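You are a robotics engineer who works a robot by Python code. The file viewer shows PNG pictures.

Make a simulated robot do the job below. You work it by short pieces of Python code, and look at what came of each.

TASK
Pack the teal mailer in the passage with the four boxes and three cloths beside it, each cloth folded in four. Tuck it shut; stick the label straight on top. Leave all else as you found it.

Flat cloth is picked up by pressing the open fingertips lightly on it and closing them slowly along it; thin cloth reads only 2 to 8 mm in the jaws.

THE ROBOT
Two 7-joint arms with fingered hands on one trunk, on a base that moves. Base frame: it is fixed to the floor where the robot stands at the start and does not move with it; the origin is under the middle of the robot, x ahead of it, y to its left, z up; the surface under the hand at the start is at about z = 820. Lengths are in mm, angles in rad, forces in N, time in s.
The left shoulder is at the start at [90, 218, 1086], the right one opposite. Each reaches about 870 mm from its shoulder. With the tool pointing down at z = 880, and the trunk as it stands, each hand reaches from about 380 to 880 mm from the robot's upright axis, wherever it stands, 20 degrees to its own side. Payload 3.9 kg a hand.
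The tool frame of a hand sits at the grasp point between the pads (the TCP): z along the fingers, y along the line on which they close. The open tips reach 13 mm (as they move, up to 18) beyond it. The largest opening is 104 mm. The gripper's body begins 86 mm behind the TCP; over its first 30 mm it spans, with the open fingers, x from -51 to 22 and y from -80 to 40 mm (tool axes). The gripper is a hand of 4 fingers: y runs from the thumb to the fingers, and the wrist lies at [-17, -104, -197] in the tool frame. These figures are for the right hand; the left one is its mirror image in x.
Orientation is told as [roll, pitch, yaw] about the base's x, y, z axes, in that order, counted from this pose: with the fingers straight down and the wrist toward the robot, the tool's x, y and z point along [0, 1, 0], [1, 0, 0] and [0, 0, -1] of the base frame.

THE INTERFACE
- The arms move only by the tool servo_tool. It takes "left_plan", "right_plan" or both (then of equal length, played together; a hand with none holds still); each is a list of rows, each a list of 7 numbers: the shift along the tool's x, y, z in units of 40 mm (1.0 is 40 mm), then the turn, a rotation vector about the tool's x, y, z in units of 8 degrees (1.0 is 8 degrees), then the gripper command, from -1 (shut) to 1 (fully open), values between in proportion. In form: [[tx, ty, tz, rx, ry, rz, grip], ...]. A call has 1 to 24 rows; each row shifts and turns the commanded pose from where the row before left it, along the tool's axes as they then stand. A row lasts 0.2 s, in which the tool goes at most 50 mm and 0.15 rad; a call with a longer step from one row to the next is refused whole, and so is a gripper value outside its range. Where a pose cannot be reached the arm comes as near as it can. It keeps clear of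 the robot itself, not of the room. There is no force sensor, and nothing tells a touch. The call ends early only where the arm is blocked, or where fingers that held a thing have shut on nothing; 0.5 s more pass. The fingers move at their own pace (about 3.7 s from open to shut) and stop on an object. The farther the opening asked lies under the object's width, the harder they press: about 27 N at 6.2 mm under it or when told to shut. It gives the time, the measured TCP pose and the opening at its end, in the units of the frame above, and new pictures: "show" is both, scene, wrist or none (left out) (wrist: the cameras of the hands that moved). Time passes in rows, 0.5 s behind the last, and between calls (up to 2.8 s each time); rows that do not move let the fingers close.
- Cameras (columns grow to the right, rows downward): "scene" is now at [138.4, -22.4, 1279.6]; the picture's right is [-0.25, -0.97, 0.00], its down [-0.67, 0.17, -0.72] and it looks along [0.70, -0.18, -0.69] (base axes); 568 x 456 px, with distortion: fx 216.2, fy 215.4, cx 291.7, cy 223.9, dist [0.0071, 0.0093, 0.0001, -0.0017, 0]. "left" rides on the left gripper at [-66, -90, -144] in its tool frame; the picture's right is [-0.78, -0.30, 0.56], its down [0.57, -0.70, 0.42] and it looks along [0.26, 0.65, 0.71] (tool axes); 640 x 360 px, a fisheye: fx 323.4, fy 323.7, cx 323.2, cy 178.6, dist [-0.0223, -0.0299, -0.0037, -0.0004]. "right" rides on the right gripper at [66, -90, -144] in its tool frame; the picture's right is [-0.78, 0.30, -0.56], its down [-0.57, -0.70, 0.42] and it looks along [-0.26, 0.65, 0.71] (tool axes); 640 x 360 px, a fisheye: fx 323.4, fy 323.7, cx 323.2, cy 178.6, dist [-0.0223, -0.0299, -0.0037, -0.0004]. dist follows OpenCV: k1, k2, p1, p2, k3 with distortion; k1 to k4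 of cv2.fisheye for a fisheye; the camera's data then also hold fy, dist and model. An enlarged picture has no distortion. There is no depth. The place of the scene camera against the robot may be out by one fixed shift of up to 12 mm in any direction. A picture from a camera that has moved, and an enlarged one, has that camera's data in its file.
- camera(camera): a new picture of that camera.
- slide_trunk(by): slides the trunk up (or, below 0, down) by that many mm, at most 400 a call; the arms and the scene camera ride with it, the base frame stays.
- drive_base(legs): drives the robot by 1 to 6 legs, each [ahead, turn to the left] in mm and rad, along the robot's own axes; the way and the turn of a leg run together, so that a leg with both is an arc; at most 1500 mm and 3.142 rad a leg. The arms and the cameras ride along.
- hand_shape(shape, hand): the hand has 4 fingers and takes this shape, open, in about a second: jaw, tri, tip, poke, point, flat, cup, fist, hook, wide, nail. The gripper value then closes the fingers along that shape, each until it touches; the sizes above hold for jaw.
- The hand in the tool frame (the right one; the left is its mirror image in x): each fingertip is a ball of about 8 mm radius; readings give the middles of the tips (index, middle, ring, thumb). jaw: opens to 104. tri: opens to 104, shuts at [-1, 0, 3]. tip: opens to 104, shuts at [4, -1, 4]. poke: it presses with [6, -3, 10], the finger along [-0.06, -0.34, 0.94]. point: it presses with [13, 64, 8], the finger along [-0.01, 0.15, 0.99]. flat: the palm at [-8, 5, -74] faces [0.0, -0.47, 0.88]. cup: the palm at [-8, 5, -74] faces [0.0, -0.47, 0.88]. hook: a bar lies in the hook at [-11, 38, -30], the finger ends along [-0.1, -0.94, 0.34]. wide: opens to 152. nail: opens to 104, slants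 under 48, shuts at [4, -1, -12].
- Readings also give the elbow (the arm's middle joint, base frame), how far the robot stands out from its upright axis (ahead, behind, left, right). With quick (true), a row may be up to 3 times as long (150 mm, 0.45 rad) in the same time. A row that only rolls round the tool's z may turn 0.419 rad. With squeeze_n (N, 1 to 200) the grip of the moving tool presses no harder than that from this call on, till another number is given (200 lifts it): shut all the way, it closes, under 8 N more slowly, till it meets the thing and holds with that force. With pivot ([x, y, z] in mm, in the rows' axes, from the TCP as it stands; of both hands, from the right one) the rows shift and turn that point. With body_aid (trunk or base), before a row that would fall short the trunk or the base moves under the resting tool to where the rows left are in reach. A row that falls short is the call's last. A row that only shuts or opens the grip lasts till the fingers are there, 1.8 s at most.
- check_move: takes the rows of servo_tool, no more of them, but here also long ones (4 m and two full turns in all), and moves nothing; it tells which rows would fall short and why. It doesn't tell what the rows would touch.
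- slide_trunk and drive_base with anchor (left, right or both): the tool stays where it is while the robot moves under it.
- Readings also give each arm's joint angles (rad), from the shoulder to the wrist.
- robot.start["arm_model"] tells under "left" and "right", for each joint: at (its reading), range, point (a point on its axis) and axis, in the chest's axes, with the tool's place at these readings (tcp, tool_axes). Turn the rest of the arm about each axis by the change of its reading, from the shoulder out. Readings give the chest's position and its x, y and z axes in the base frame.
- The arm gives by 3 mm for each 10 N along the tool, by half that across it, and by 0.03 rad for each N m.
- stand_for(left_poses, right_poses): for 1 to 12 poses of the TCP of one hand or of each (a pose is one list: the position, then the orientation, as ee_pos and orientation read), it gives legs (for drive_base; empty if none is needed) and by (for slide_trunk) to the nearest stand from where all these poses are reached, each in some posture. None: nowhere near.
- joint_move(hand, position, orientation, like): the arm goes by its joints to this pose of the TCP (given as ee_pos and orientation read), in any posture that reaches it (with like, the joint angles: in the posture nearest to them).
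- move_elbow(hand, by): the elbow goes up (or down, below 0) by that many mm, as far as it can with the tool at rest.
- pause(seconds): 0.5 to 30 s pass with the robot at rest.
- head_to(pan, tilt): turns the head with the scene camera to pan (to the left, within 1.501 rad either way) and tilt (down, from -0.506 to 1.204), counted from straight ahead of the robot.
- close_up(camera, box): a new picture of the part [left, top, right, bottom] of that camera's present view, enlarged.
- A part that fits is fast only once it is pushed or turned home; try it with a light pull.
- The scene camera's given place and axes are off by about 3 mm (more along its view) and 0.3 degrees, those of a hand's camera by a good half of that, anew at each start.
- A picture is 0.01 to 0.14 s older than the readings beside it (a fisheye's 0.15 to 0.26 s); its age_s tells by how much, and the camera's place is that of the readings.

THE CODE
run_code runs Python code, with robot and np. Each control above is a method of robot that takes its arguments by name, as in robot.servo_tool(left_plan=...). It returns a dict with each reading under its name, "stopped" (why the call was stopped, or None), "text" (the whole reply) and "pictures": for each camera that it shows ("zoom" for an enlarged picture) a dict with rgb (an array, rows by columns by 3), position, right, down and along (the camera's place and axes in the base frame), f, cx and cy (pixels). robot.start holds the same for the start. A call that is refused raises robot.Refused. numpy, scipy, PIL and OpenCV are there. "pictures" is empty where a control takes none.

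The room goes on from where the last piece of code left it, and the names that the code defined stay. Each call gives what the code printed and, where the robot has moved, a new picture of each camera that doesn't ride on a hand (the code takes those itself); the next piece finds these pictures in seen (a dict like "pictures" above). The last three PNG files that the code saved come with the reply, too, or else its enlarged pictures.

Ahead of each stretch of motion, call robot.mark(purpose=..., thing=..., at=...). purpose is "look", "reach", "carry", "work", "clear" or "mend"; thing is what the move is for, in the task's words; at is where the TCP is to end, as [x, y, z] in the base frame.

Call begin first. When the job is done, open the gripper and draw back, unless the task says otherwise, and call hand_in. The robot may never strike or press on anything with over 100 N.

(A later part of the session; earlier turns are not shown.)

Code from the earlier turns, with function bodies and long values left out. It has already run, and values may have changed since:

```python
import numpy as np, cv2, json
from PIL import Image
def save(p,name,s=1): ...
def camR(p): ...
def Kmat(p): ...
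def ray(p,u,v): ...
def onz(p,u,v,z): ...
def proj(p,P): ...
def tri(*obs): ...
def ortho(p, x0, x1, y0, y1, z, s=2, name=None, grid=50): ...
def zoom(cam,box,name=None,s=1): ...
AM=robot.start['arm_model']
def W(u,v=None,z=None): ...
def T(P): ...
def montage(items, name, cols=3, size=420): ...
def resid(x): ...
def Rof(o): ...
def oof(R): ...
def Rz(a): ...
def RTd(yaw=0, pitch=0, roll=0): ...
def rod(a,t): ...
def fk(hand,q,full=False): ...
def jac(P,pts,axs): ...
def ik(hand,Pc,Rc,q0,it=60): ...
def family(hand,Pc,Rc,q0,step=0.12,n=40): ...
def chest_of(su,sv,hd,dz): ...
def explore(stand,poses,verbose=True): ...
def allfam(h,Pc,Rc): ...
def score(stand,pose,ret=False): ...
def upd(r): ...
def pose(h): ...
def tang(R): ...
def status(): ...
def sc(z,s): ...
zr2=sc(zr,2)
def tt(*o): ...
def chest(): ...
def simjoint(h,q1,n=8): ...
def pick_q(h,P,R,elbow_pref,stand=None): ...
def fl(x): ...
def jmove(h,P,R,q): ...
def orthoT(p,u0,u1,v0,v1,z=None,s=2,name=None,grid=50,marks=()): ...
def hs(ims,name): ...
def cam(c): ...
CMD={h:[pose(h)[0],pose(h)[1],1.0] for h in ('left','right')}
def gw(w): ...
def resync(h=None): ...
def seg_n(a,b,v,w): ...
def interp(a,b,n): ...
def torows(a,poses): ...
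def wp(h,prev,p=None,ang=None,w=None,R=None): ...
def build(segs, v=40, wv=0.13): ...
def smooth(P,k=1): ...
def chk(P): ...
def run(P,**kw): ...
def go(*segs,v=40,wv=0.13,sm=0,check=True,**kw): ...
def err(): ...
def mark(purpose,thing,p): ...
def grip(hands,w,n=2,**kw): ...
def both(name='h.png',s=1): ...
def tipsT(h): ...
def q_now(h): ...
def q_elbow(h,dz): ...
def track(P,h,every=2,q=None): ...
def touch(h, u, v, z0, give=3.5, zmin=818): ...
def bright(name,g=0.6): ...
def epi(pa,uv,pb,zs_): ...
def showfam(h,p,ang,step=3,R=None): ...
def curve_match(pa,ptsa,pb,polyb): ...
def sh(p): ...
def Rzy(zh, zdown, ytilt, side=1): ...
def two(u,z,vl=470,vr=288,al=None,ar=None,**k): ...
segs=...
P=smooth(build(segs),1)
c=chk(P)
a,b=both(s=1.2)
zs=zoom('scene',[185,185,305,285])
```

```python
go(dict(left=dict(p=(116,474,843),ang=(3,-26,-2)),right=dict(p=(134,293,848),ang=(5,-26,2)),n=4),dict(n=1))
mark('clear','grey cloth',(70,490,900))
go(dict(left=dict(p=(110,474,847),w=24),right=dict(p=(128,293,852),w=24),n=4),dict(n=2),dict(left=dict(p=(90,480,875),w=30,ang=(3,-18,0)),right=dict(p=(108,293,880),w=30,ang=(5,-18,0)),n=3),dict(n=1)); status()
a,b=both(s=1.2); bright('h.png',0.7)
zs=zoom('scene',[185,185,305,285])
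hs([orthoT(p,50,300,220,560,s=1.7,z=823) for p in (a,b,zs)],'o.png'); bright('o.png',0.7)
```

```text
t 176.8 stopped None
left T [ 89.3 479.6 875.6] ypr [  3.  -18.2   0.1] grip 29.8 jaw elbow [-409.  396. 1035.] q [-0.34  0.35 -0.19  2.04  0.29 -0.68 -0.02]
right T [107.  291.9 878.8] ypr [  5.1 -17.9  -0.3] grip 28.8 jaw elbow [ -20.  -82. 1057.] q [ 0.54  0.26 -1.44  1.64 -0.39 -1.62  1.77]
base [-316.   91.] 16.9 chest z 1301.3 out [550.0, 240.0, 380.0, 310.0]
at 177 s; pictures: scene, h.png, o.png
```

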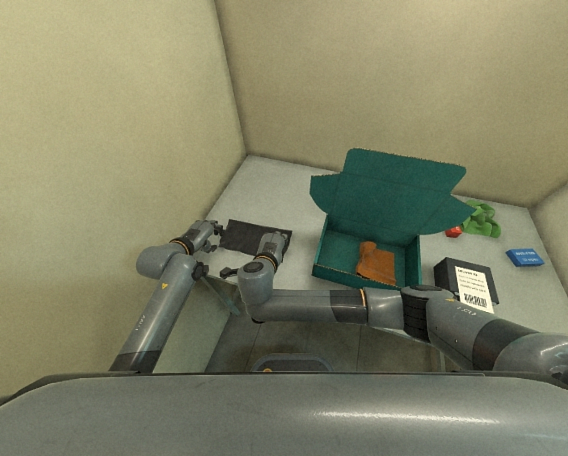

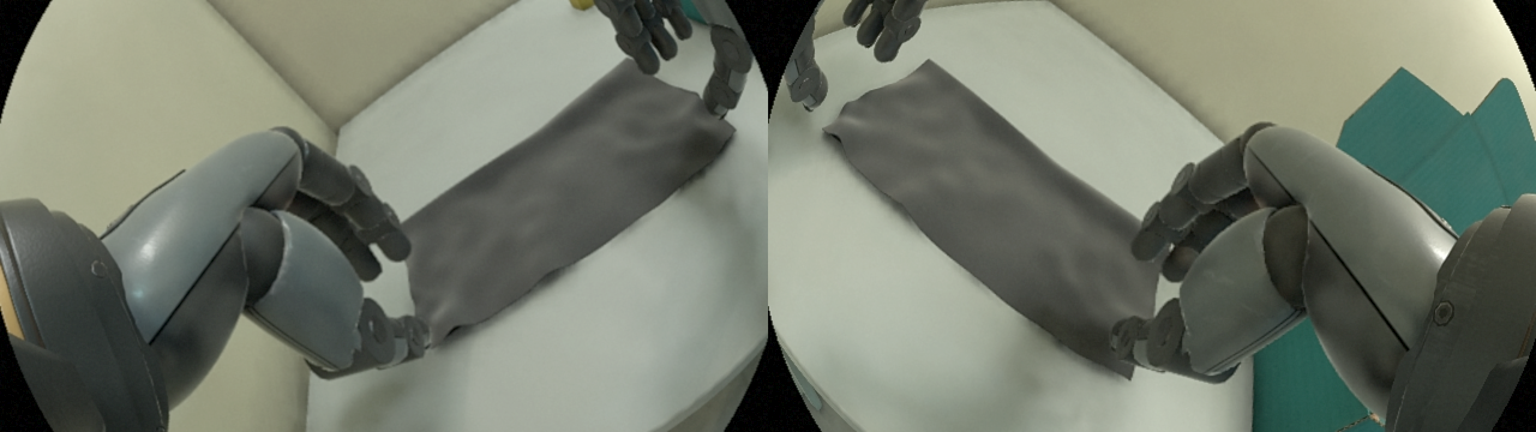

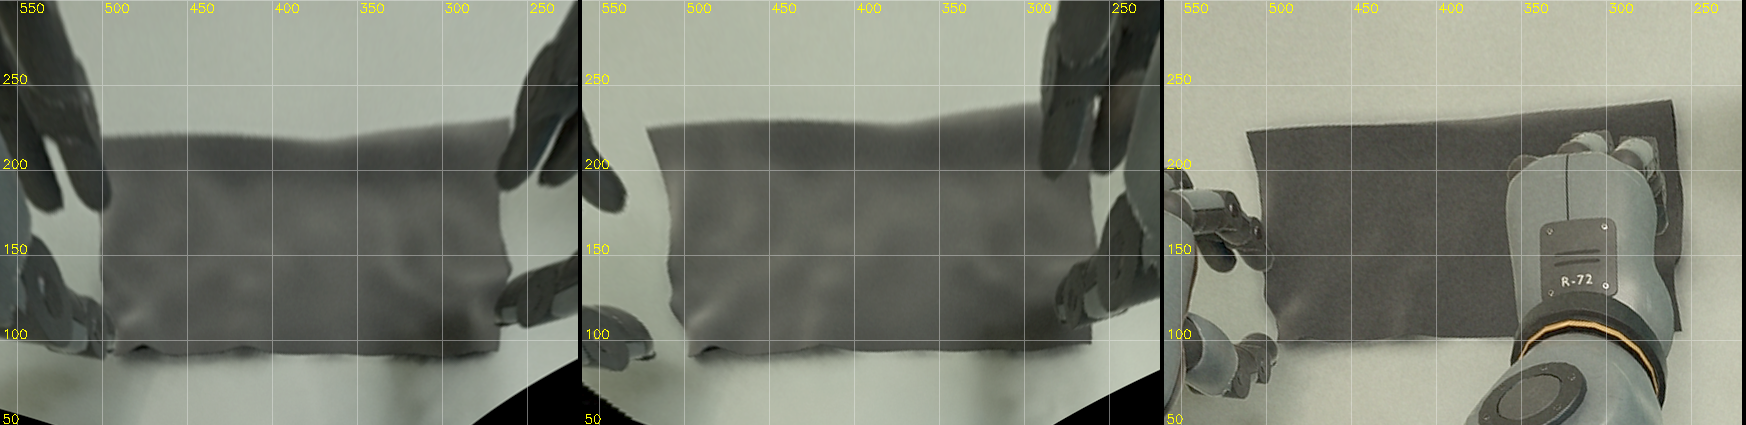

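```python
mark('reach','grey cloth',(160,380,833))
upd(robot.hand_shape(shape='tri',hand='right')); CMD['right'][2]=1.0; err()
segs=[dict(left=dict(p=(20,515,905),ang=(0,-5,0)),right=dict(p=(130,325,890),ang=(45,-8),w=60)),dict(right=dict(p=(160,380,858),ang=(90,),w=36)),dict(n=2)]
P=smooth(build(segs),1); c=chk(P); print(c); track(P,'right',4)
if c=='every row is in reach': run(P)
status(); err()
a,b=both(s=1.2); bright('h.png',0.7)
hs([orthoT(p,50,300,220,560,s=2,z=823,marks=tipsT('right')) for p in (a,b)],'o.png'); bright('o.png',0.7)
```

```text
left meas-cmd [-0.9 -0.7  0.6] rot [ 0.12 -0.21  0.02] w 29.8 tips [[-9.2, 23.6, 4.0], [10.9, 23.1, 3.8], [31.2, 23.1, 0.5], [-0.1, -22.4, 3.7]]
right meas-cmd [-1.  -0.9 -0.9] rot [-0.16 -0.01  0.06] w 96.5 tips [[12.5, 57.7, 3.2], [-10.7, 59.1, 3.4], [-30.0, -7.0, -49.6], [0.5, -58.1, 0.7]]
every row is in reach
r 0 True tcp [112 298 882] wr [ -38  252 1041] el [  -8  -92 1065] m 0.49 j 6 [ 0.6  0.3 -1.4  1.7 -0.3 -1.5  1.7]
r 4 True tcp [126 320 888] wr [  29  223 1065] el [  36 -122 1104] m 0.73 j 4 [ 0.7  0.5 -1.4  1.8 -0.1 -1.1  1.4]
r 8 True tcp [143 349 876] wr [ 104  234 1064] el [  77 -102 1154] m 0.86 j 4 [ 0.9  0.5 -1.5  1.7  0.4 -0.7  1. ]
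r 12 True tcp [159 378 859] wr [ 176  274 1056] el [ 106  -17 1242] m 0.74 j 3 [ 1.3  0.4 -1.8  1.4  1.3 -0.3  0.2]
r 14 True tcp [160 380 858] wr [ 177  276 1055] el [ 106  -15 1242] m 0.74 j 3 [ 1.3  0.4 -1.8  1.4  1.3 -0.3  0.2]
t 181.5 stopped None
left T [ 18.8 513.7 905.6] ypr [ 0.1 -4.8  0.2] grip 29.8 jaw elbow [-442.  450. 1071.] q [-0.4   0.58 -0.07  2.23  0.53 -0.98 -0.01]
right T [159.3 378.9 857. ] ypr [89.7  0.   0.4] grip 34.6 tri elbow [ 106.  -15. 1242.] q [ 1.34  0.35 -1.82  1.37  1.34 -0.33  0.18]
base [-316.   91.] 16.9 chest z 1301.5 out [600.0, 240.0, 450.0, 300.0]
left meas-cmd [-1.2 -1.3  0.6] rot [0.17 0.19 0.08] w 29.8 tips [[-9.2, 23.6, 4.0], [10.9, 23.1, 3.8], [31.2, 23.1, 0.5], [-0.1, -22.4, 3.7]]
right meas-cmd [-0.7 -1.1 -1. ] rot [ 0.    0.4  -0.32] w 34.6 tips [[9.2, 26.3, 3.8], [-11.0, 26.2, 3.8], [-30.1, -6.9, -53.4], [0.4, -27.6, 2.7]]
at 181 s; pictures: scene, h.png, o.png
```

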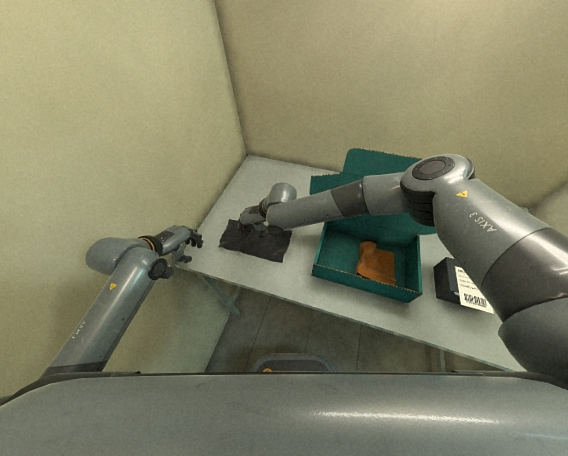

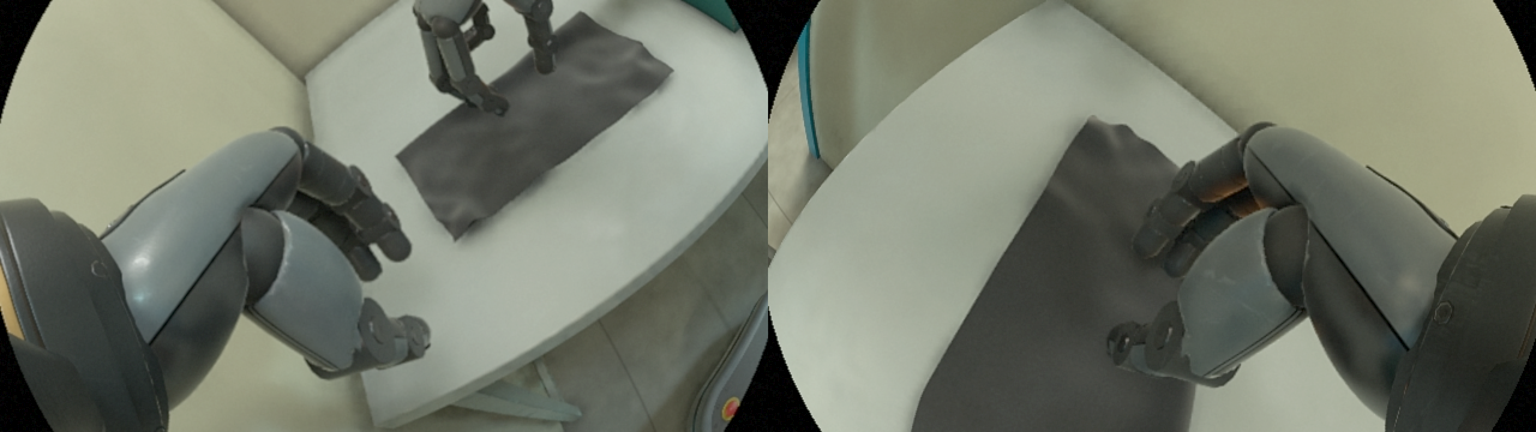

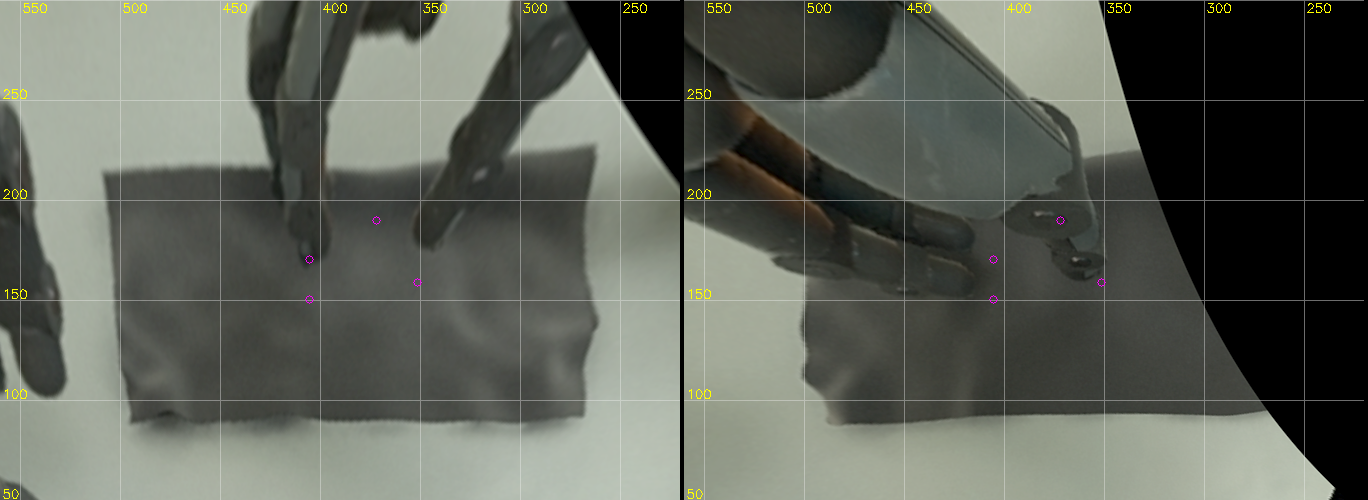

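```python
touch('right',160,382,829.5,give=3.5)
mark('work','grey cloth',(160,382,833))
grip('right',0,n=2,squeeze_n=12); err()
a,b=both(s=1.2); bright('h.png',0.7)
hs([orthoT(p,50,300,220,560,s=2,z=823,marks=tipsT('right')) for p in (a,b)],'o.png'); bright('o.png',0.7)
MM=montage([('left',440,85,75),('right',300,250,70)],'m.png',cols=2,size=700); bright('m.png',0.6)
```

```text
z 829.5 give 3.9
left meas-cmd [-2.  -2.   1.4] rot [0.17 0.07 0.14] w 29.8 tips [[-9.2, 23.6, 4.0], [10.9, 23.1, 3.8], [31.2, 23.1, 0.5], [-0.1, -22.4, 3.7]]
right meas-cmd [-0.3 -0.3  4.2] rot [ 0.11  0.11 -0.32] w 0.0 tips [[6.8, 5.3, 3.9], [-10.9, 4.2, 3.8], [-29.2, -6.8, -60.0], [-0.6, -12.1, 2.7]]
at 185 s; pictures: scene, h.png, o.png, m.png
```

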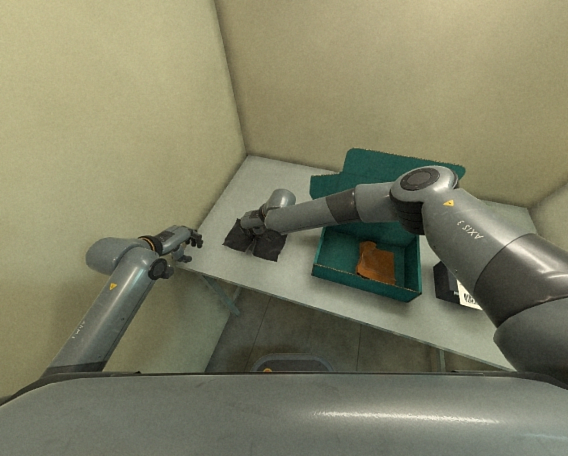

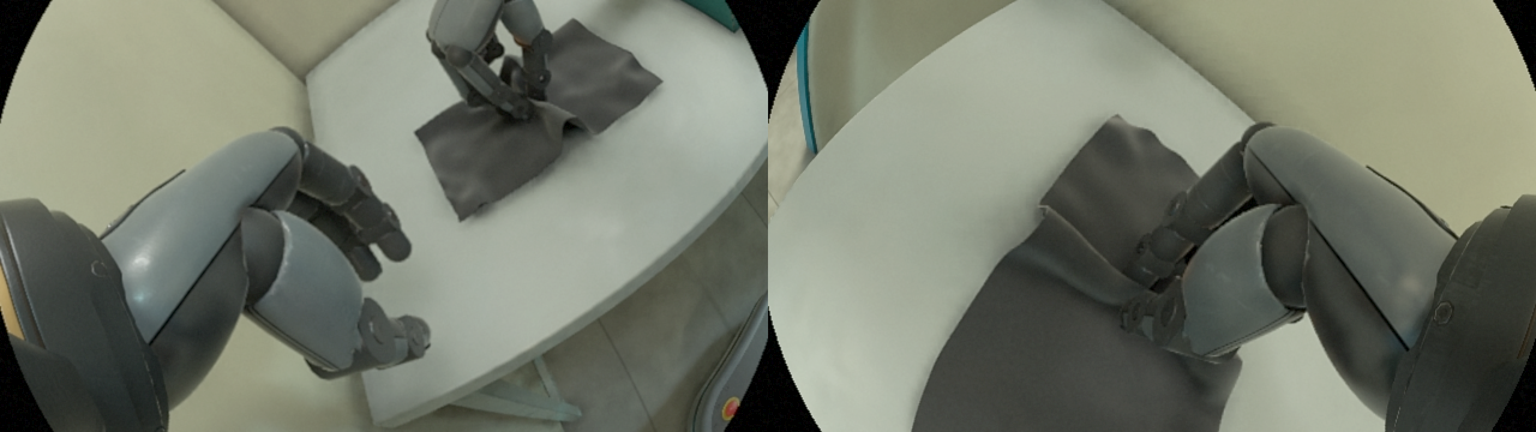

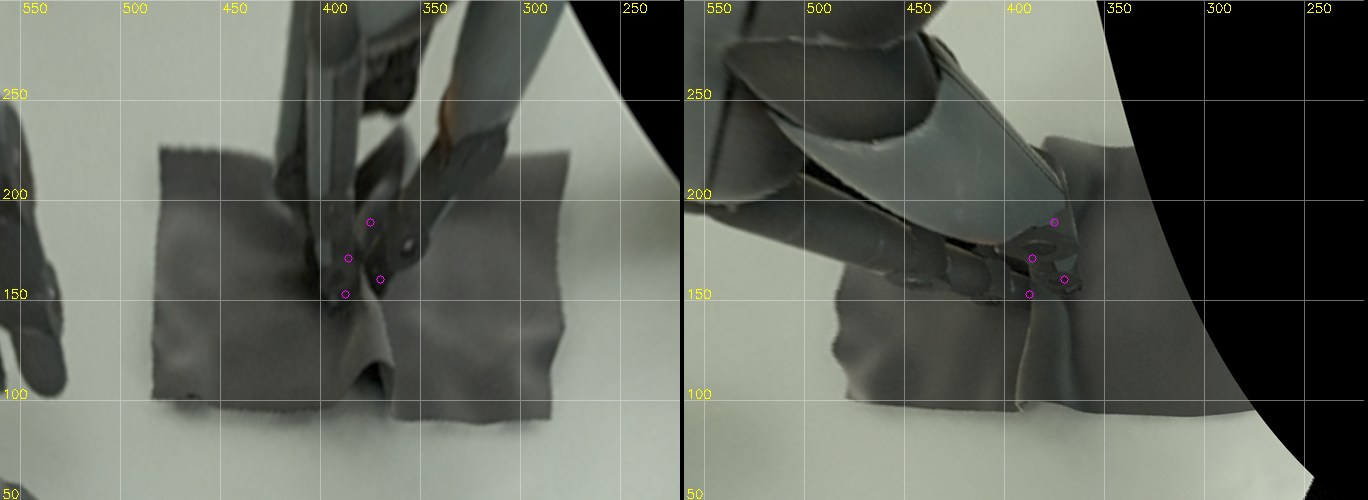

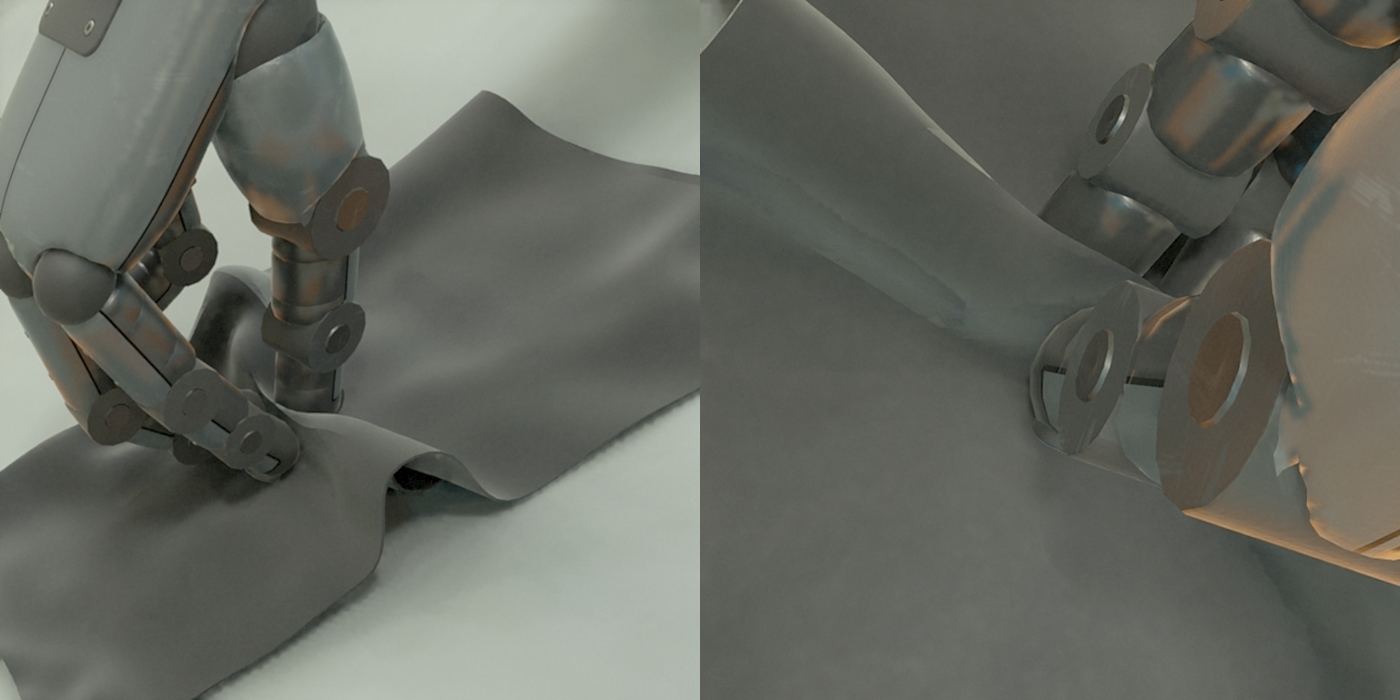

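```python
segs=[dict(right=dict(p=(160,382,865)),v=18),dict(right=dict(p=(160,378,975)),v=28),dict(right=dict(p=(165,290,1052))),dict(right=dict(p=(182,70,1060))),dict(right=dict(p=(185,-60,1040))),dict(right=dict(p=(185,-88,1008)),v=25),dict(right=dict(p=(185,-108,985)),v=20),dict(n=1)]
P=smooth(build(segs),1); print(chk(P)); track(P,'right',4); print(); track(P,'right',4,q_elbow('right',-130));
```

```text
every row is in reach
r 0 True tcp [160 382 847] wr [ 177  277 1044] el [ 100  -10 1233] m 0.72 j 2 [ 1.3  0.3 -1.8  1.3  1.4 -0.3  0.1]
r 4 True tcp [160 379 948] wr [ 177  275 1144] el [ 119  -38 1297] m 0.82 j 3 [ 1.5  0.5 -1.8  1.6  1.4 -0.4  0.2]
r 8 True tcp [ 165  288 1046] wr [ 182  184 1242] el [ 116 -139 1368] m 0.54 j 4 [ 1.6  0.9 -1.7  2.   1.5 -0.5  0.1]
r 12 True tcp [ 176  143 1057] wr [ 193   39 1254] el [  59 -260 1385] m 0.29 j 4 [ 1.6  1.4 -1.7  2.2  1.8 -0.6 -0.3]
r 16 True tcp [ 183    5 1050] wr [ 200  -99 1247] el [ -23 -330 1392] m 0.26 j 4 [ 1.4  1.7 -1.6  2.3  2.1 -0.7 -0.8]
r 20 True tcp [ 185  -87 1009] wr [ 202 -191 1206] el [ -54 -347 1390] m 0.38 j 4 [ 1.3  1.8 -1.7  2.1  2.3 -0.7 -1.2]
r 23 True tcp [ 185 -108  985] wr [ 202 -212 1182] el [ -51 -346 1386] m 0.44 j 4 [ 1.3  1.8 -1.7  2.1  2.4 -0.7 -1.3]

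r 0 True tcp [160 382 847] wr [ 177  277 1044] el [  17  -32 1095] m 0.56 j 2 [ 0.7  0.2 -1.   1.3  0.9 -0.9 -0.3]
r 4 True tcp [160 379 948] wr [ 177  275 1144] el [  39  -48 1112] m 0.64 j 2 [ 0.8  0.2 -0.9  1.5  0.9 -1.1 -0.2]
r 8 True tcp [ 165  288 1046] wr [ 182  184 1242] el [  53 -122 1125] m 0.59 j 4 [ 0.7  0.5 -0.7  1.9  1.  -1.3 -0.1]
r 12 True tcp [ 176  143 1057] wr [ 193   39 1254] el [  10 -235 1129] m 0.33 j 4 [ 0.5  0.8 -0.4  2.2  1.3 -1.4 -0.3]
r 16 True tcp [ 183    5 1050] wr [ 200  -99 1247] el [ -62 -314 1148] m 0.28 j 4 [ 0.1  1.  -0.   2.2  1.5 -1.4 -0.6]
r 20 True tcp [ 185  -87 1009] wr [ 202 -191 1206] el [-115 -337 1150] m 0.38 j 4 [-0.1  1.   0.2  2.1  1.6 -1.4 -0.9]
r 23 True tcp [ 185 -108  985] wr [ 202 -212 1182] el [-126 -338 1147] m 0.43 j 4 [-0.2  1.   0.2  2.1  1.6 -1.4 -1. ]
at 185 s; pictures: scene
```

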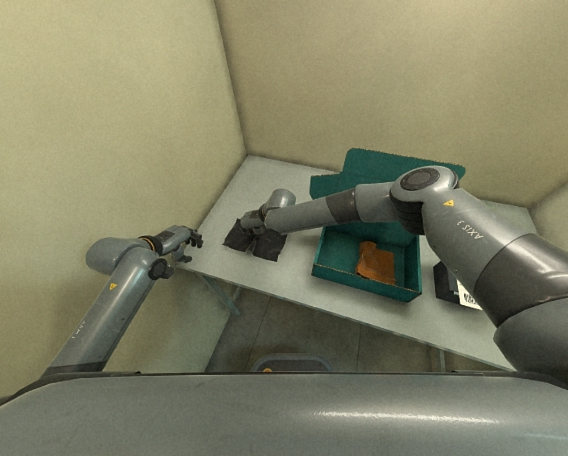

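```python
mark('work','grey cloth',(160,378,975))
go(dict(right=dict(p=(160,382,865)),v=18),dict(right=dict(p=(160,378,975)),v=28),dict(n=1)); err()
MM=montage([('scene',258,225,32),('left',440,60,80),('right',250,290,90)],'m.png',cols=3,size=600); bright('m.png',0.6)
```

```text
left meas-cmd [-1.  -1.4  0.8] rot [0.17 0.19 0.14] w 29.8 tips [[-9.2, 23.6, 4.0], [10.9, 23.1, 3.8], [31.2, 23.1, 0.5], [-0.1, -22.4, 3.7]]
right meas-cmd [-0.3 -0.9 -0.4] rot [-0.11  0.23 -0.32] w 0.0 tips [[6.8, 5.3, 3.9], [-10.9, 4.2, 3.8], [-29.5, -4.4, -64.7], [-1.7, -11.2, 3.7]]
at 188 s; pictures: scene, m.png
```

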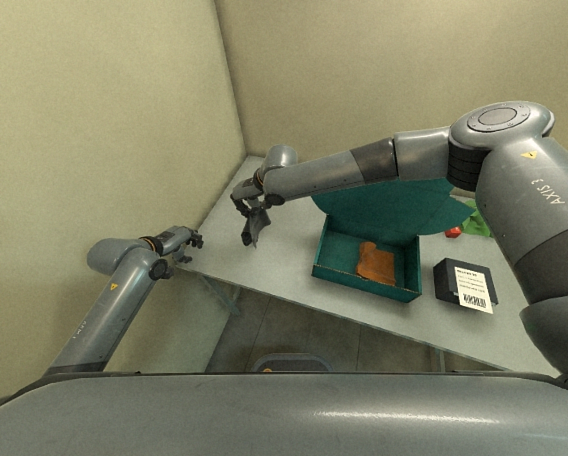

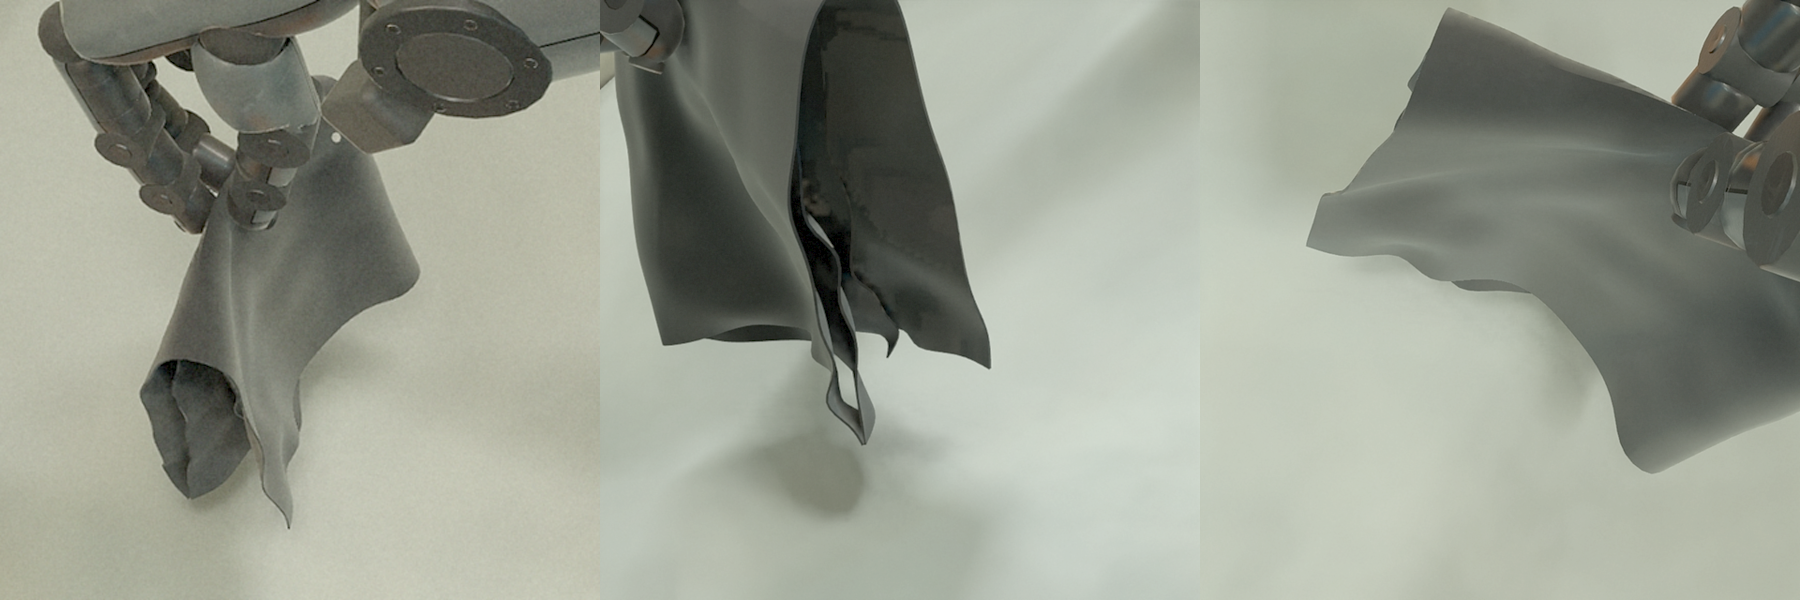

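```python
mark('carry','grey cloth',(185,8,858))
segs=[dict(right=dict(p=(165,290,1052))),dict(right=dict(p=(182,70,1060))),dict(right=dict(p=(186,-60,1042))),dict(right=dict(p=(187,-88,1008)),v=25),dict(right=dict(p=(187,-113,974)),v=16),dict(n=2)]
P=smooth(build(segs),1); c=chk(P); print(c); run(P); status()
b=cam('right'); save(b,'r.png',1.6); bright('r.png',0.7)
zs=zoom('scene',[335,210,455,306],'zs.png',1.6); bright('zs.png',0.7)
```

```text
every row is in reach
t 192.4 stopped None
left T [ 18.7 513.6 905.8] ypr [ 0.1 -4.8  0.2] grip 29.8 jaw elbow [-442.  450. 1071.] q [-0.4   0.58 -0.07  2.23  0.53 -0.98 -0.01]
right T [ 184.8 -114.   974. ] ypr [89.7  0.   0.2] grip 0.0 tri elbow [ -47. -346. 1383.] q [ 1.23  1.83 -1.7   2.06  2.38 -0.7  -1.34]
base [-316.   91.] 16.9 chest z 1301.6 out [500.0, 240.0, 450.0, 570.0]
at 193 s; pictures: scene, r.png, zs.png
```

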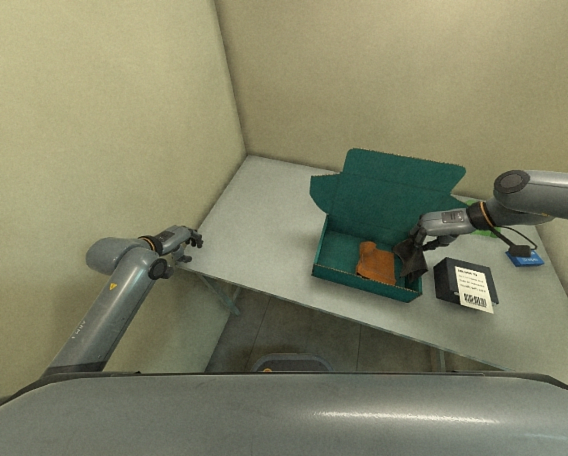

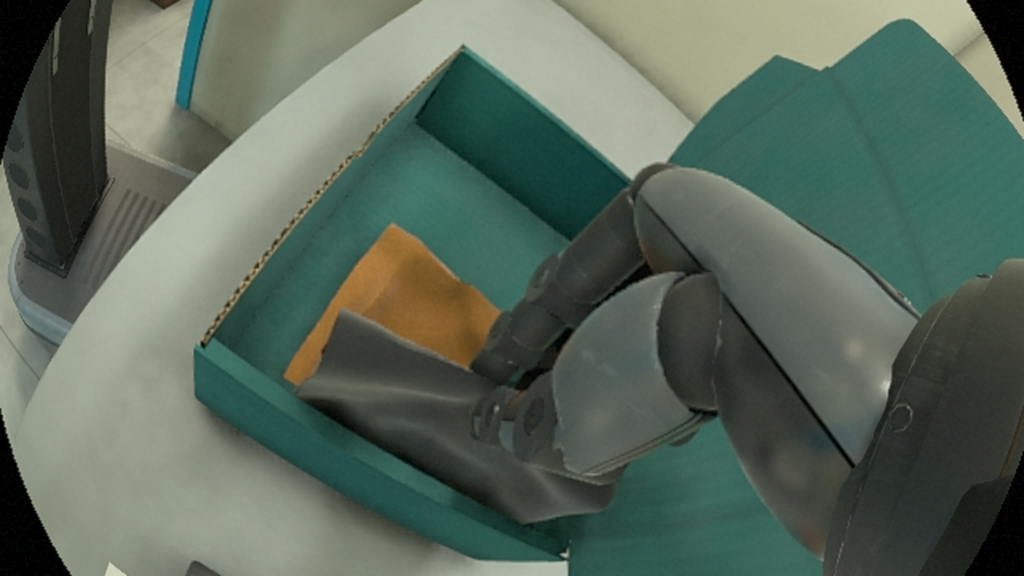

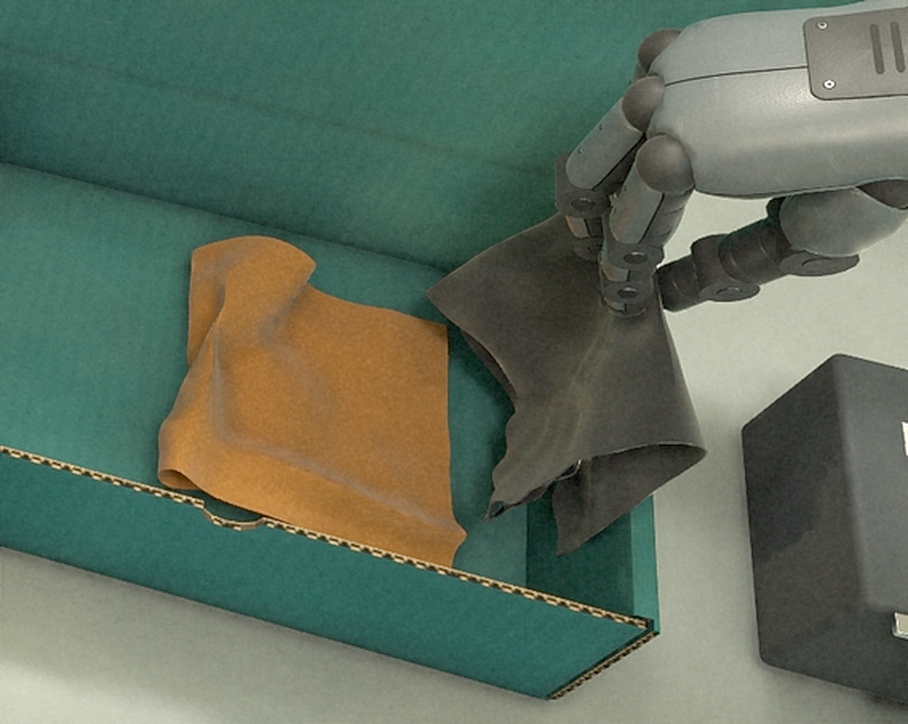

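```python
segs=[dict(right=dict(p=(187,-102,961)),n=2),dict(right=dict(p=(187,-62,938)),n=4),dict(right=dict(p=(187,4,864)),n=7),dict(n=1)]
P=smooth(build(segs),1); run(P); err()
b=cam('right'); save(b,'r.png',1.6); bright('r.png',0.7)
zs=zoom('scene',[335,215,435,295],'zs.png',1.6); bright('zs.png',0.7)
```

```text
left meas-cmd [-1.1 -1.3  0.7] rot [0.17 0.19 0.14] w 29.8 tips [[-9.2, 23.6, 4.0], [10.9, 23.1, 3.8], [31.2, 23.1, 0.5], [-0.1, -22.4, 3.7]]
right meas-cmd [-1.8 -1.1 -0.4] rot [-0.11  0.29 -0.32] w 0.0 tips [[6.8, 5.3, 3.9], [-10.9, 4.2, 3.8], [-29.5, -4.4, -64.7], [-1.7, -11.2, 3.7]]
at 196 s; pictures: scene, r.png, zs.png
```

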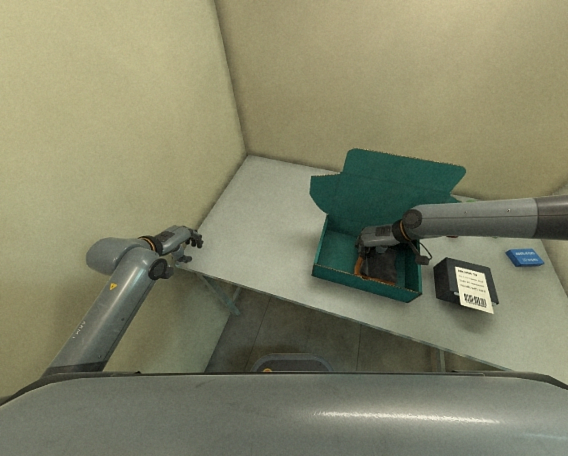

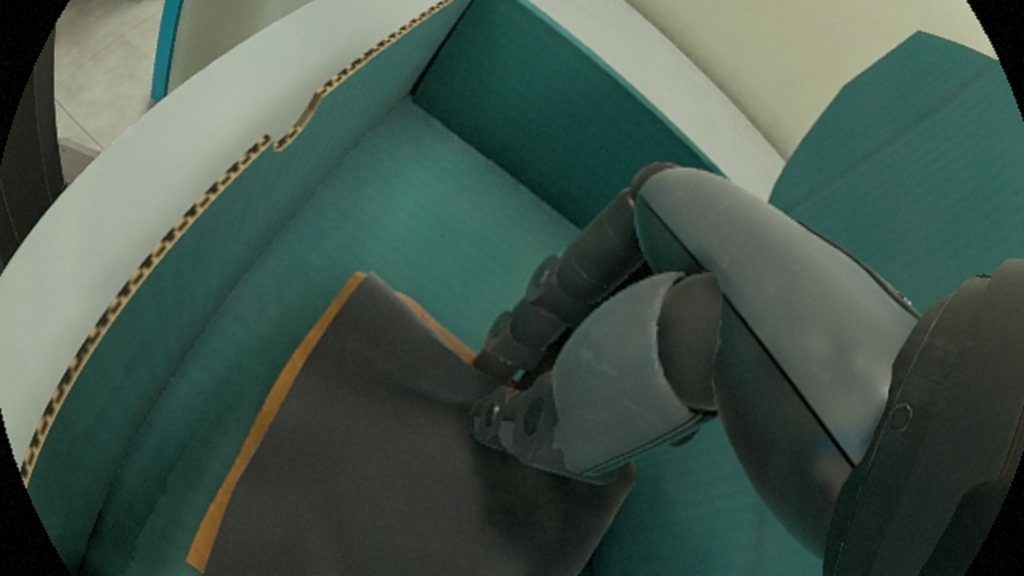

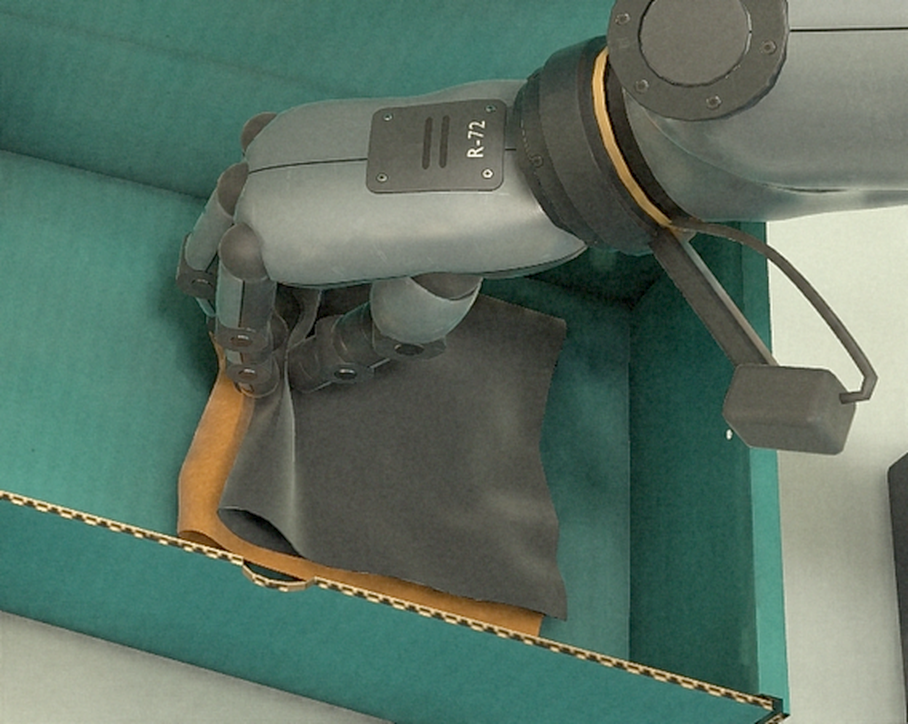

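```python
mark('clear','grey cloth',(160,40,975))
go(dict(right=dict(p=(187,14,864),w=32),n=5),dict(n=2),dict(right=dict(p=(184,24,910),w=36),n=2),dict(right=dict(p=(165,45,975)),n=3),dict(n=1)); status()
b=cam('right'); save(b,'r.png',1.6); bright('r.png',0.7)
zs=zoom('scene',[335,225,425,297],'zs.png',1.6); bright('zs.png',0.7)
hs([orthoT(p,70,300,-170,100,s=2.5,z=835) for p in (b,zs)],'o.png'); bright('o.png',0.7)
```

```text
t 198.7 stopped None
left T [ 19.1 513.4 905.8] ypr [ 0.1 -4.8  0.2] grip 29.8 jaw elbow [-442.  450. 1070.] q [-0.4   0.58 -0.07  2.23  0.53 -0.98 -0.01]
right T [164.2  43.3 974.3] ypr [89.6  0.1  0.2] grip 36.0 tri elbow [  30. -289. 1394.] q [ 1.64  1.5  -2.08  2.25  1.93 -0.36 -0.64]
base [-316.   91.] 16.9 chest z 1301.0 out [500.0, 240.0, 450.0, 550.0]
at 199 s; pictures: scene, r.png, zs.png, o.png
```

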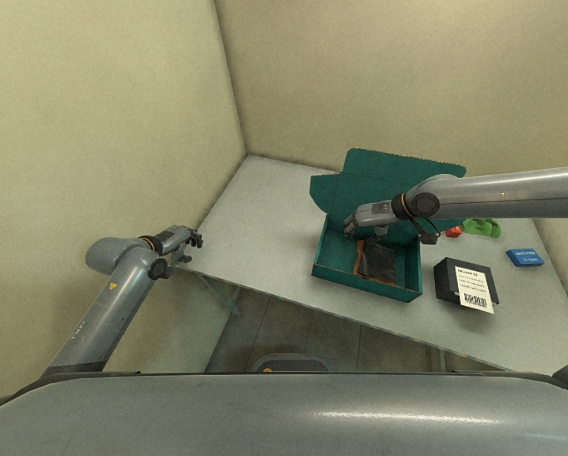

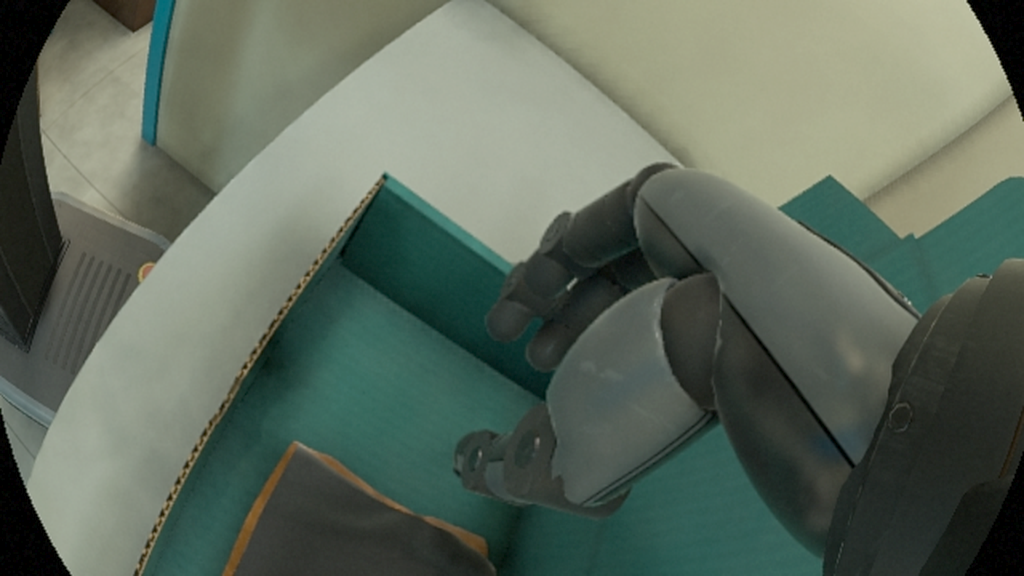

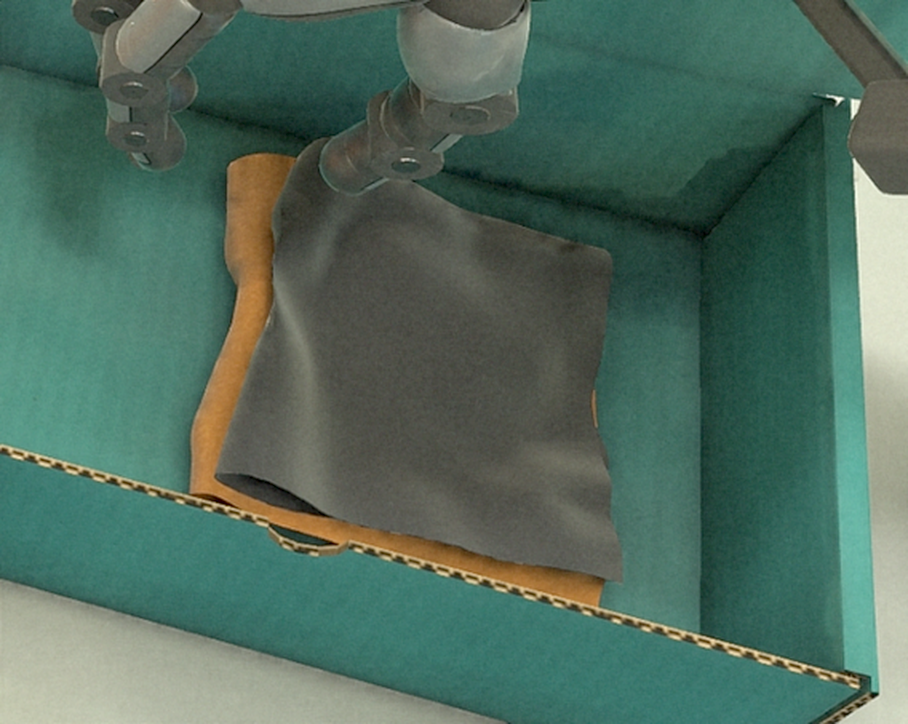

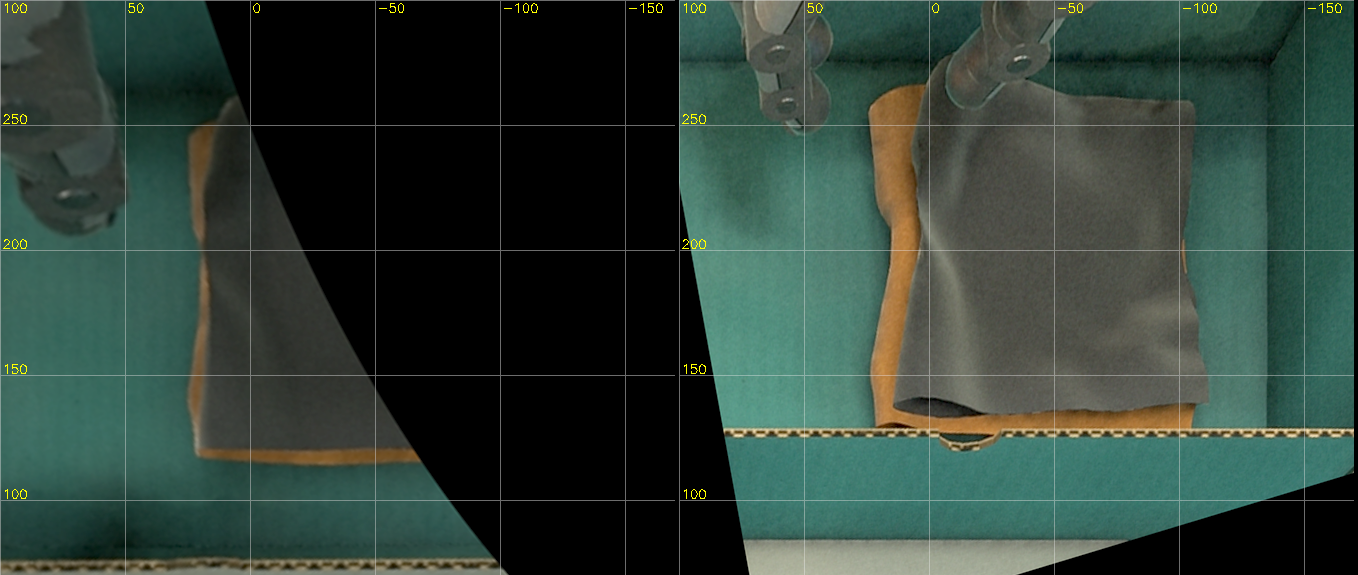

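```python
Z=sh(zr2)
print('red',[T(onz(Z,*p,851)).round(0) for p in [(232,553),(319,534),(198,382)]],[T(onz(Z,*p,819)).round(0) for p in [(227,617),(301,601)]])
print('blue',[T(onz(Z,*p,841)).round(0) for p in [(858,501),(714,556),(965,582),(815,645)]])
zg=zoom('scene',[435,195,555,285],'zg.png',2)
# clearance model
import matplotlib.path as mpath
```

```text
red [array([ 373., -280.,  851.]), array([ 380., -315.,  851.]), array([ 478., -297.,  851.])] [array([ 373., -283.,  819.]), array([ 379., -314.,  819.])]
blue [array([ 386., -533.,  841.]), array([ 361., -464.,  841.]), array([ 336., -551.,  841.]), array([ 309., -480.,  841.])]
Traceback (most recent call last):
  File "code94", line 7, in <module>
    import matplotlib.path as mpath
ModuleNotFoundError: No module named 'matplotlib'
at 199 s; pictures: zg.png
```

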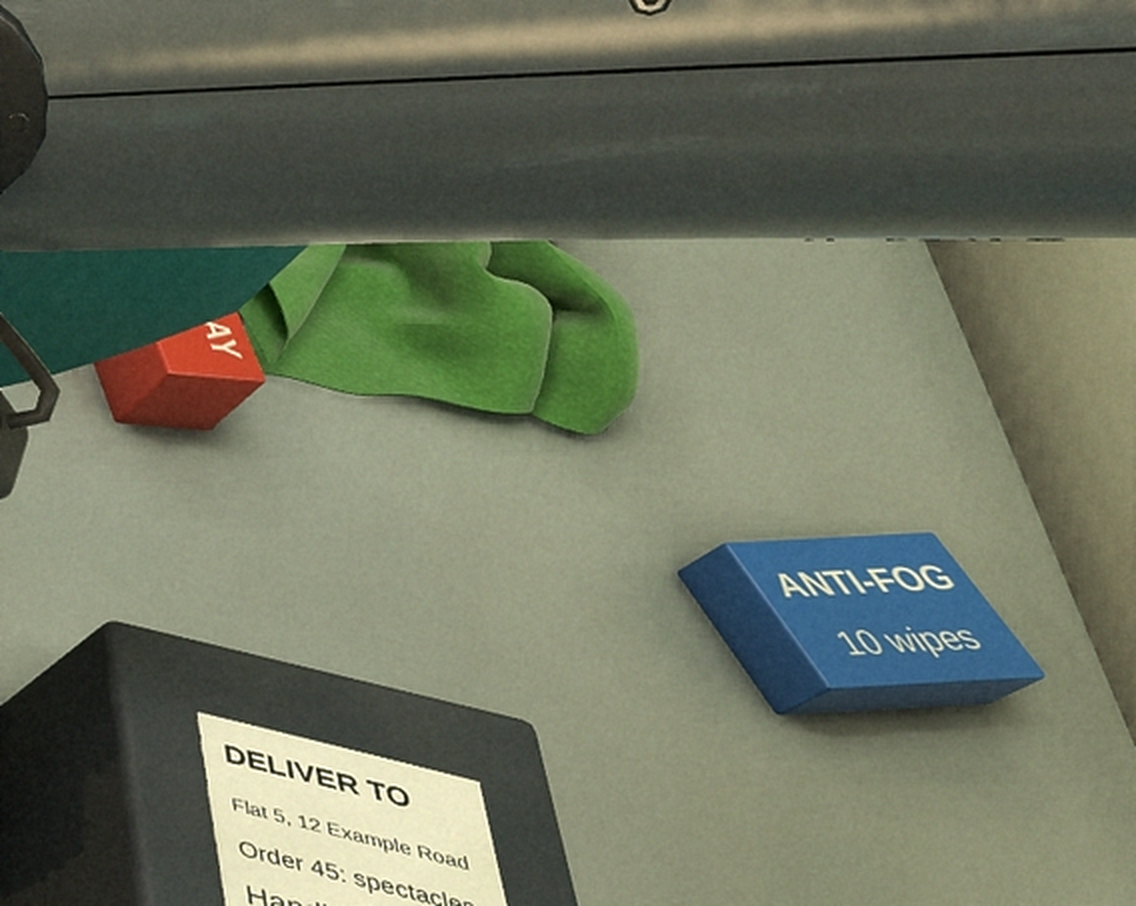

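```python
half=[(0,911),(141,911),(165,917),(200,945),(218,975),(218,1067),(140,1097),(140,1103),(134,1103),(134,1187),(0,1187)]
LIDP=np.array(half+[(-v,z) for v,z in half[::-1]],np.float32)
def d_lid(p):
    d=cv2.pointPolygonTest(LIDP,(float(p[1]),float(p[2])),True); return np.hypot(max(0,-d),p[0]-285.5)
def d_box(p,lo,hi): return np.linalg.norm(np.maximum(0,np.maximum(np.array(lo)-p,p-np.array(hi))))
OBS={'lid':d_lid,'mailerF':lambda p:d_box(p,(88,-150,820),(93,151,911)),'mailerB':lambda p:d_box(p,(283,-150,820),(288,151,911)),
'mailerL':lambda p:d_box(p,(88,141,820),(288,151,911)),'mailerR':lambda p:d_box(p,(88,-150,820),(288,-140,911)),
'disp':lambda p:d_box(p,(100,-365,820),(275,-235,905)),'wallL':lambda p:608-p[1],'wallR':lambda p:p[1]+608,'wallB':lambda p:622-p[0]}
def spheres(h,q,C,RC,w=50):
    P,A,pts,axs=fk(h,q,True); S=[]
    def cap(a,b,r,n,name):
        for s in np.linspace(0,1,n): S.append((a+(b-a)*s,r,name))
    cap(pts[1],pts[3],68,5,'upper')
    end=pts[4]+axs[4]*((pts[5]-pts[4])@axs[4]); side=(pts[5]-end)/np.linalg.norm(pts[5]-end)
    cap(pts[3],pts[4],60,3,'fore'); cap(pts[4],end,46,7,'fore'); cap(end,pts[5]+side*15,50,3,'barrel')
    d=(pts[6]-pts[5])/55; cap(pts[5],pts[5]+d*105,40,4,'flange')
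    m=1 if h=='right' else -1
    tl=lambda x,y,z:P+A@np.array([m*x,y,z])
    cap(tl(66,-90,-144),tl(66,-95,-155),26,2,'cam'); cap(tl(60,-85,-155),tl(10,-55,-150),14,3,'cam')
    for x in (0,-28): cap(tl(x,-20,-108),tl(x,25,-78),24,3,'palm')
    cap(tl(-3,-52,-88),tl(0,-w/2-32,-45),20,3,'thumb'); cap(tl(0,-w/2-32,-45),tl(0,-w/2-8,3),11,4,'thumb')
    for x in (10,-11,-33): cap(tl(x,38,-68),tl(x,w/2+20,-28),12,3,'finger'); cap(tl(x,w/2+20,-28),tl(x,w/2+8,3),9,3,'finger')
    return [(T(C+RC@p),r,n) for p,r,n in S]
def clear(h,q,C=None,RC=None,w=50,skip=()):
    if C is None: C,RC=chest()
    best=(1e9,)
    for p,r,n in spheres(h,q,C,RC,w):
        for k,f in OBS.items():
            if k in skip: continue
            d=f(p)-r
            if d<best[0]: best=(round(float(d)),n,k)
        if n not in('finger','thumb') and p[0]>-r:
            d=p[2]-820-r
            if d<best[0]: best=(round(float(d)),n,'table')
    return best
def track(P,h,every=2,q=None,stand=None,skip=()):
    C,RC=chest() if stand is None else chest_of(*stand); q=q_now(h) if q is None else q; lo,hi=np.array(AM[h]['range']).T; worst=(1e9,)
    for i,p in enumerate(P[h]):
        q,ok=ik(h,RC.T@(p[0]-C),RC.T@p[1],q,30); pts=fk(h,q,True)[2]; c=clear(h,q,C,RC,(p[2]+1)*52,skip)
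        if c[0]<worst[0]: worst=c+(i,)
        if i%every==0 or not ok or i==len(P[h])-1:
            m=np.minimum(q-lo,hi-q)
            print(h[0],i,'' if ok else 'FAIL','tcp',T(p[0]).round(0).astype(int),'wr',T(C+RC@pts[5]).round(0).astype(int),'el',T(C+RC@pts[3]).round(0).astype(int),'m',m.min().round(2),'j',m.argmin()+1,'q4',q[3].round(1),c)
    print('worst',worst); return q
# overlay check of the model on the scene picture
S=cam('scene'); im=cv2.resize(np.asarray(S['rgb']).astype(np.uint8),None,fx=2.5,fy=2.5,interpolation=cv2.INTER_CUBIC)
for h in ('left','right'):
    for p,r,n in spheres(h,q_now(h),*chest(),w=33):
        if n=='upper': continue
        Pw=W(*p); d=(Pw-S['position'])@S['along']
        if d>80: uv=proj(S,Pw)*2.5; cv2.circle(im,(int(uv[0]),int(uv[1])),int(r*216*2.5/d),(255,255,0),1)
lp=proj(S,W(np.c_[np.full(len(LIDP),285.5),LIDP]))*2.5; cv2.polylines(im,[lp.astype(np.int32)],True,(255,0,0),1)
Image.fromarray(im[300:900]).save('ov.png')
```

```text
at 199 s; pictures: ov.png
```

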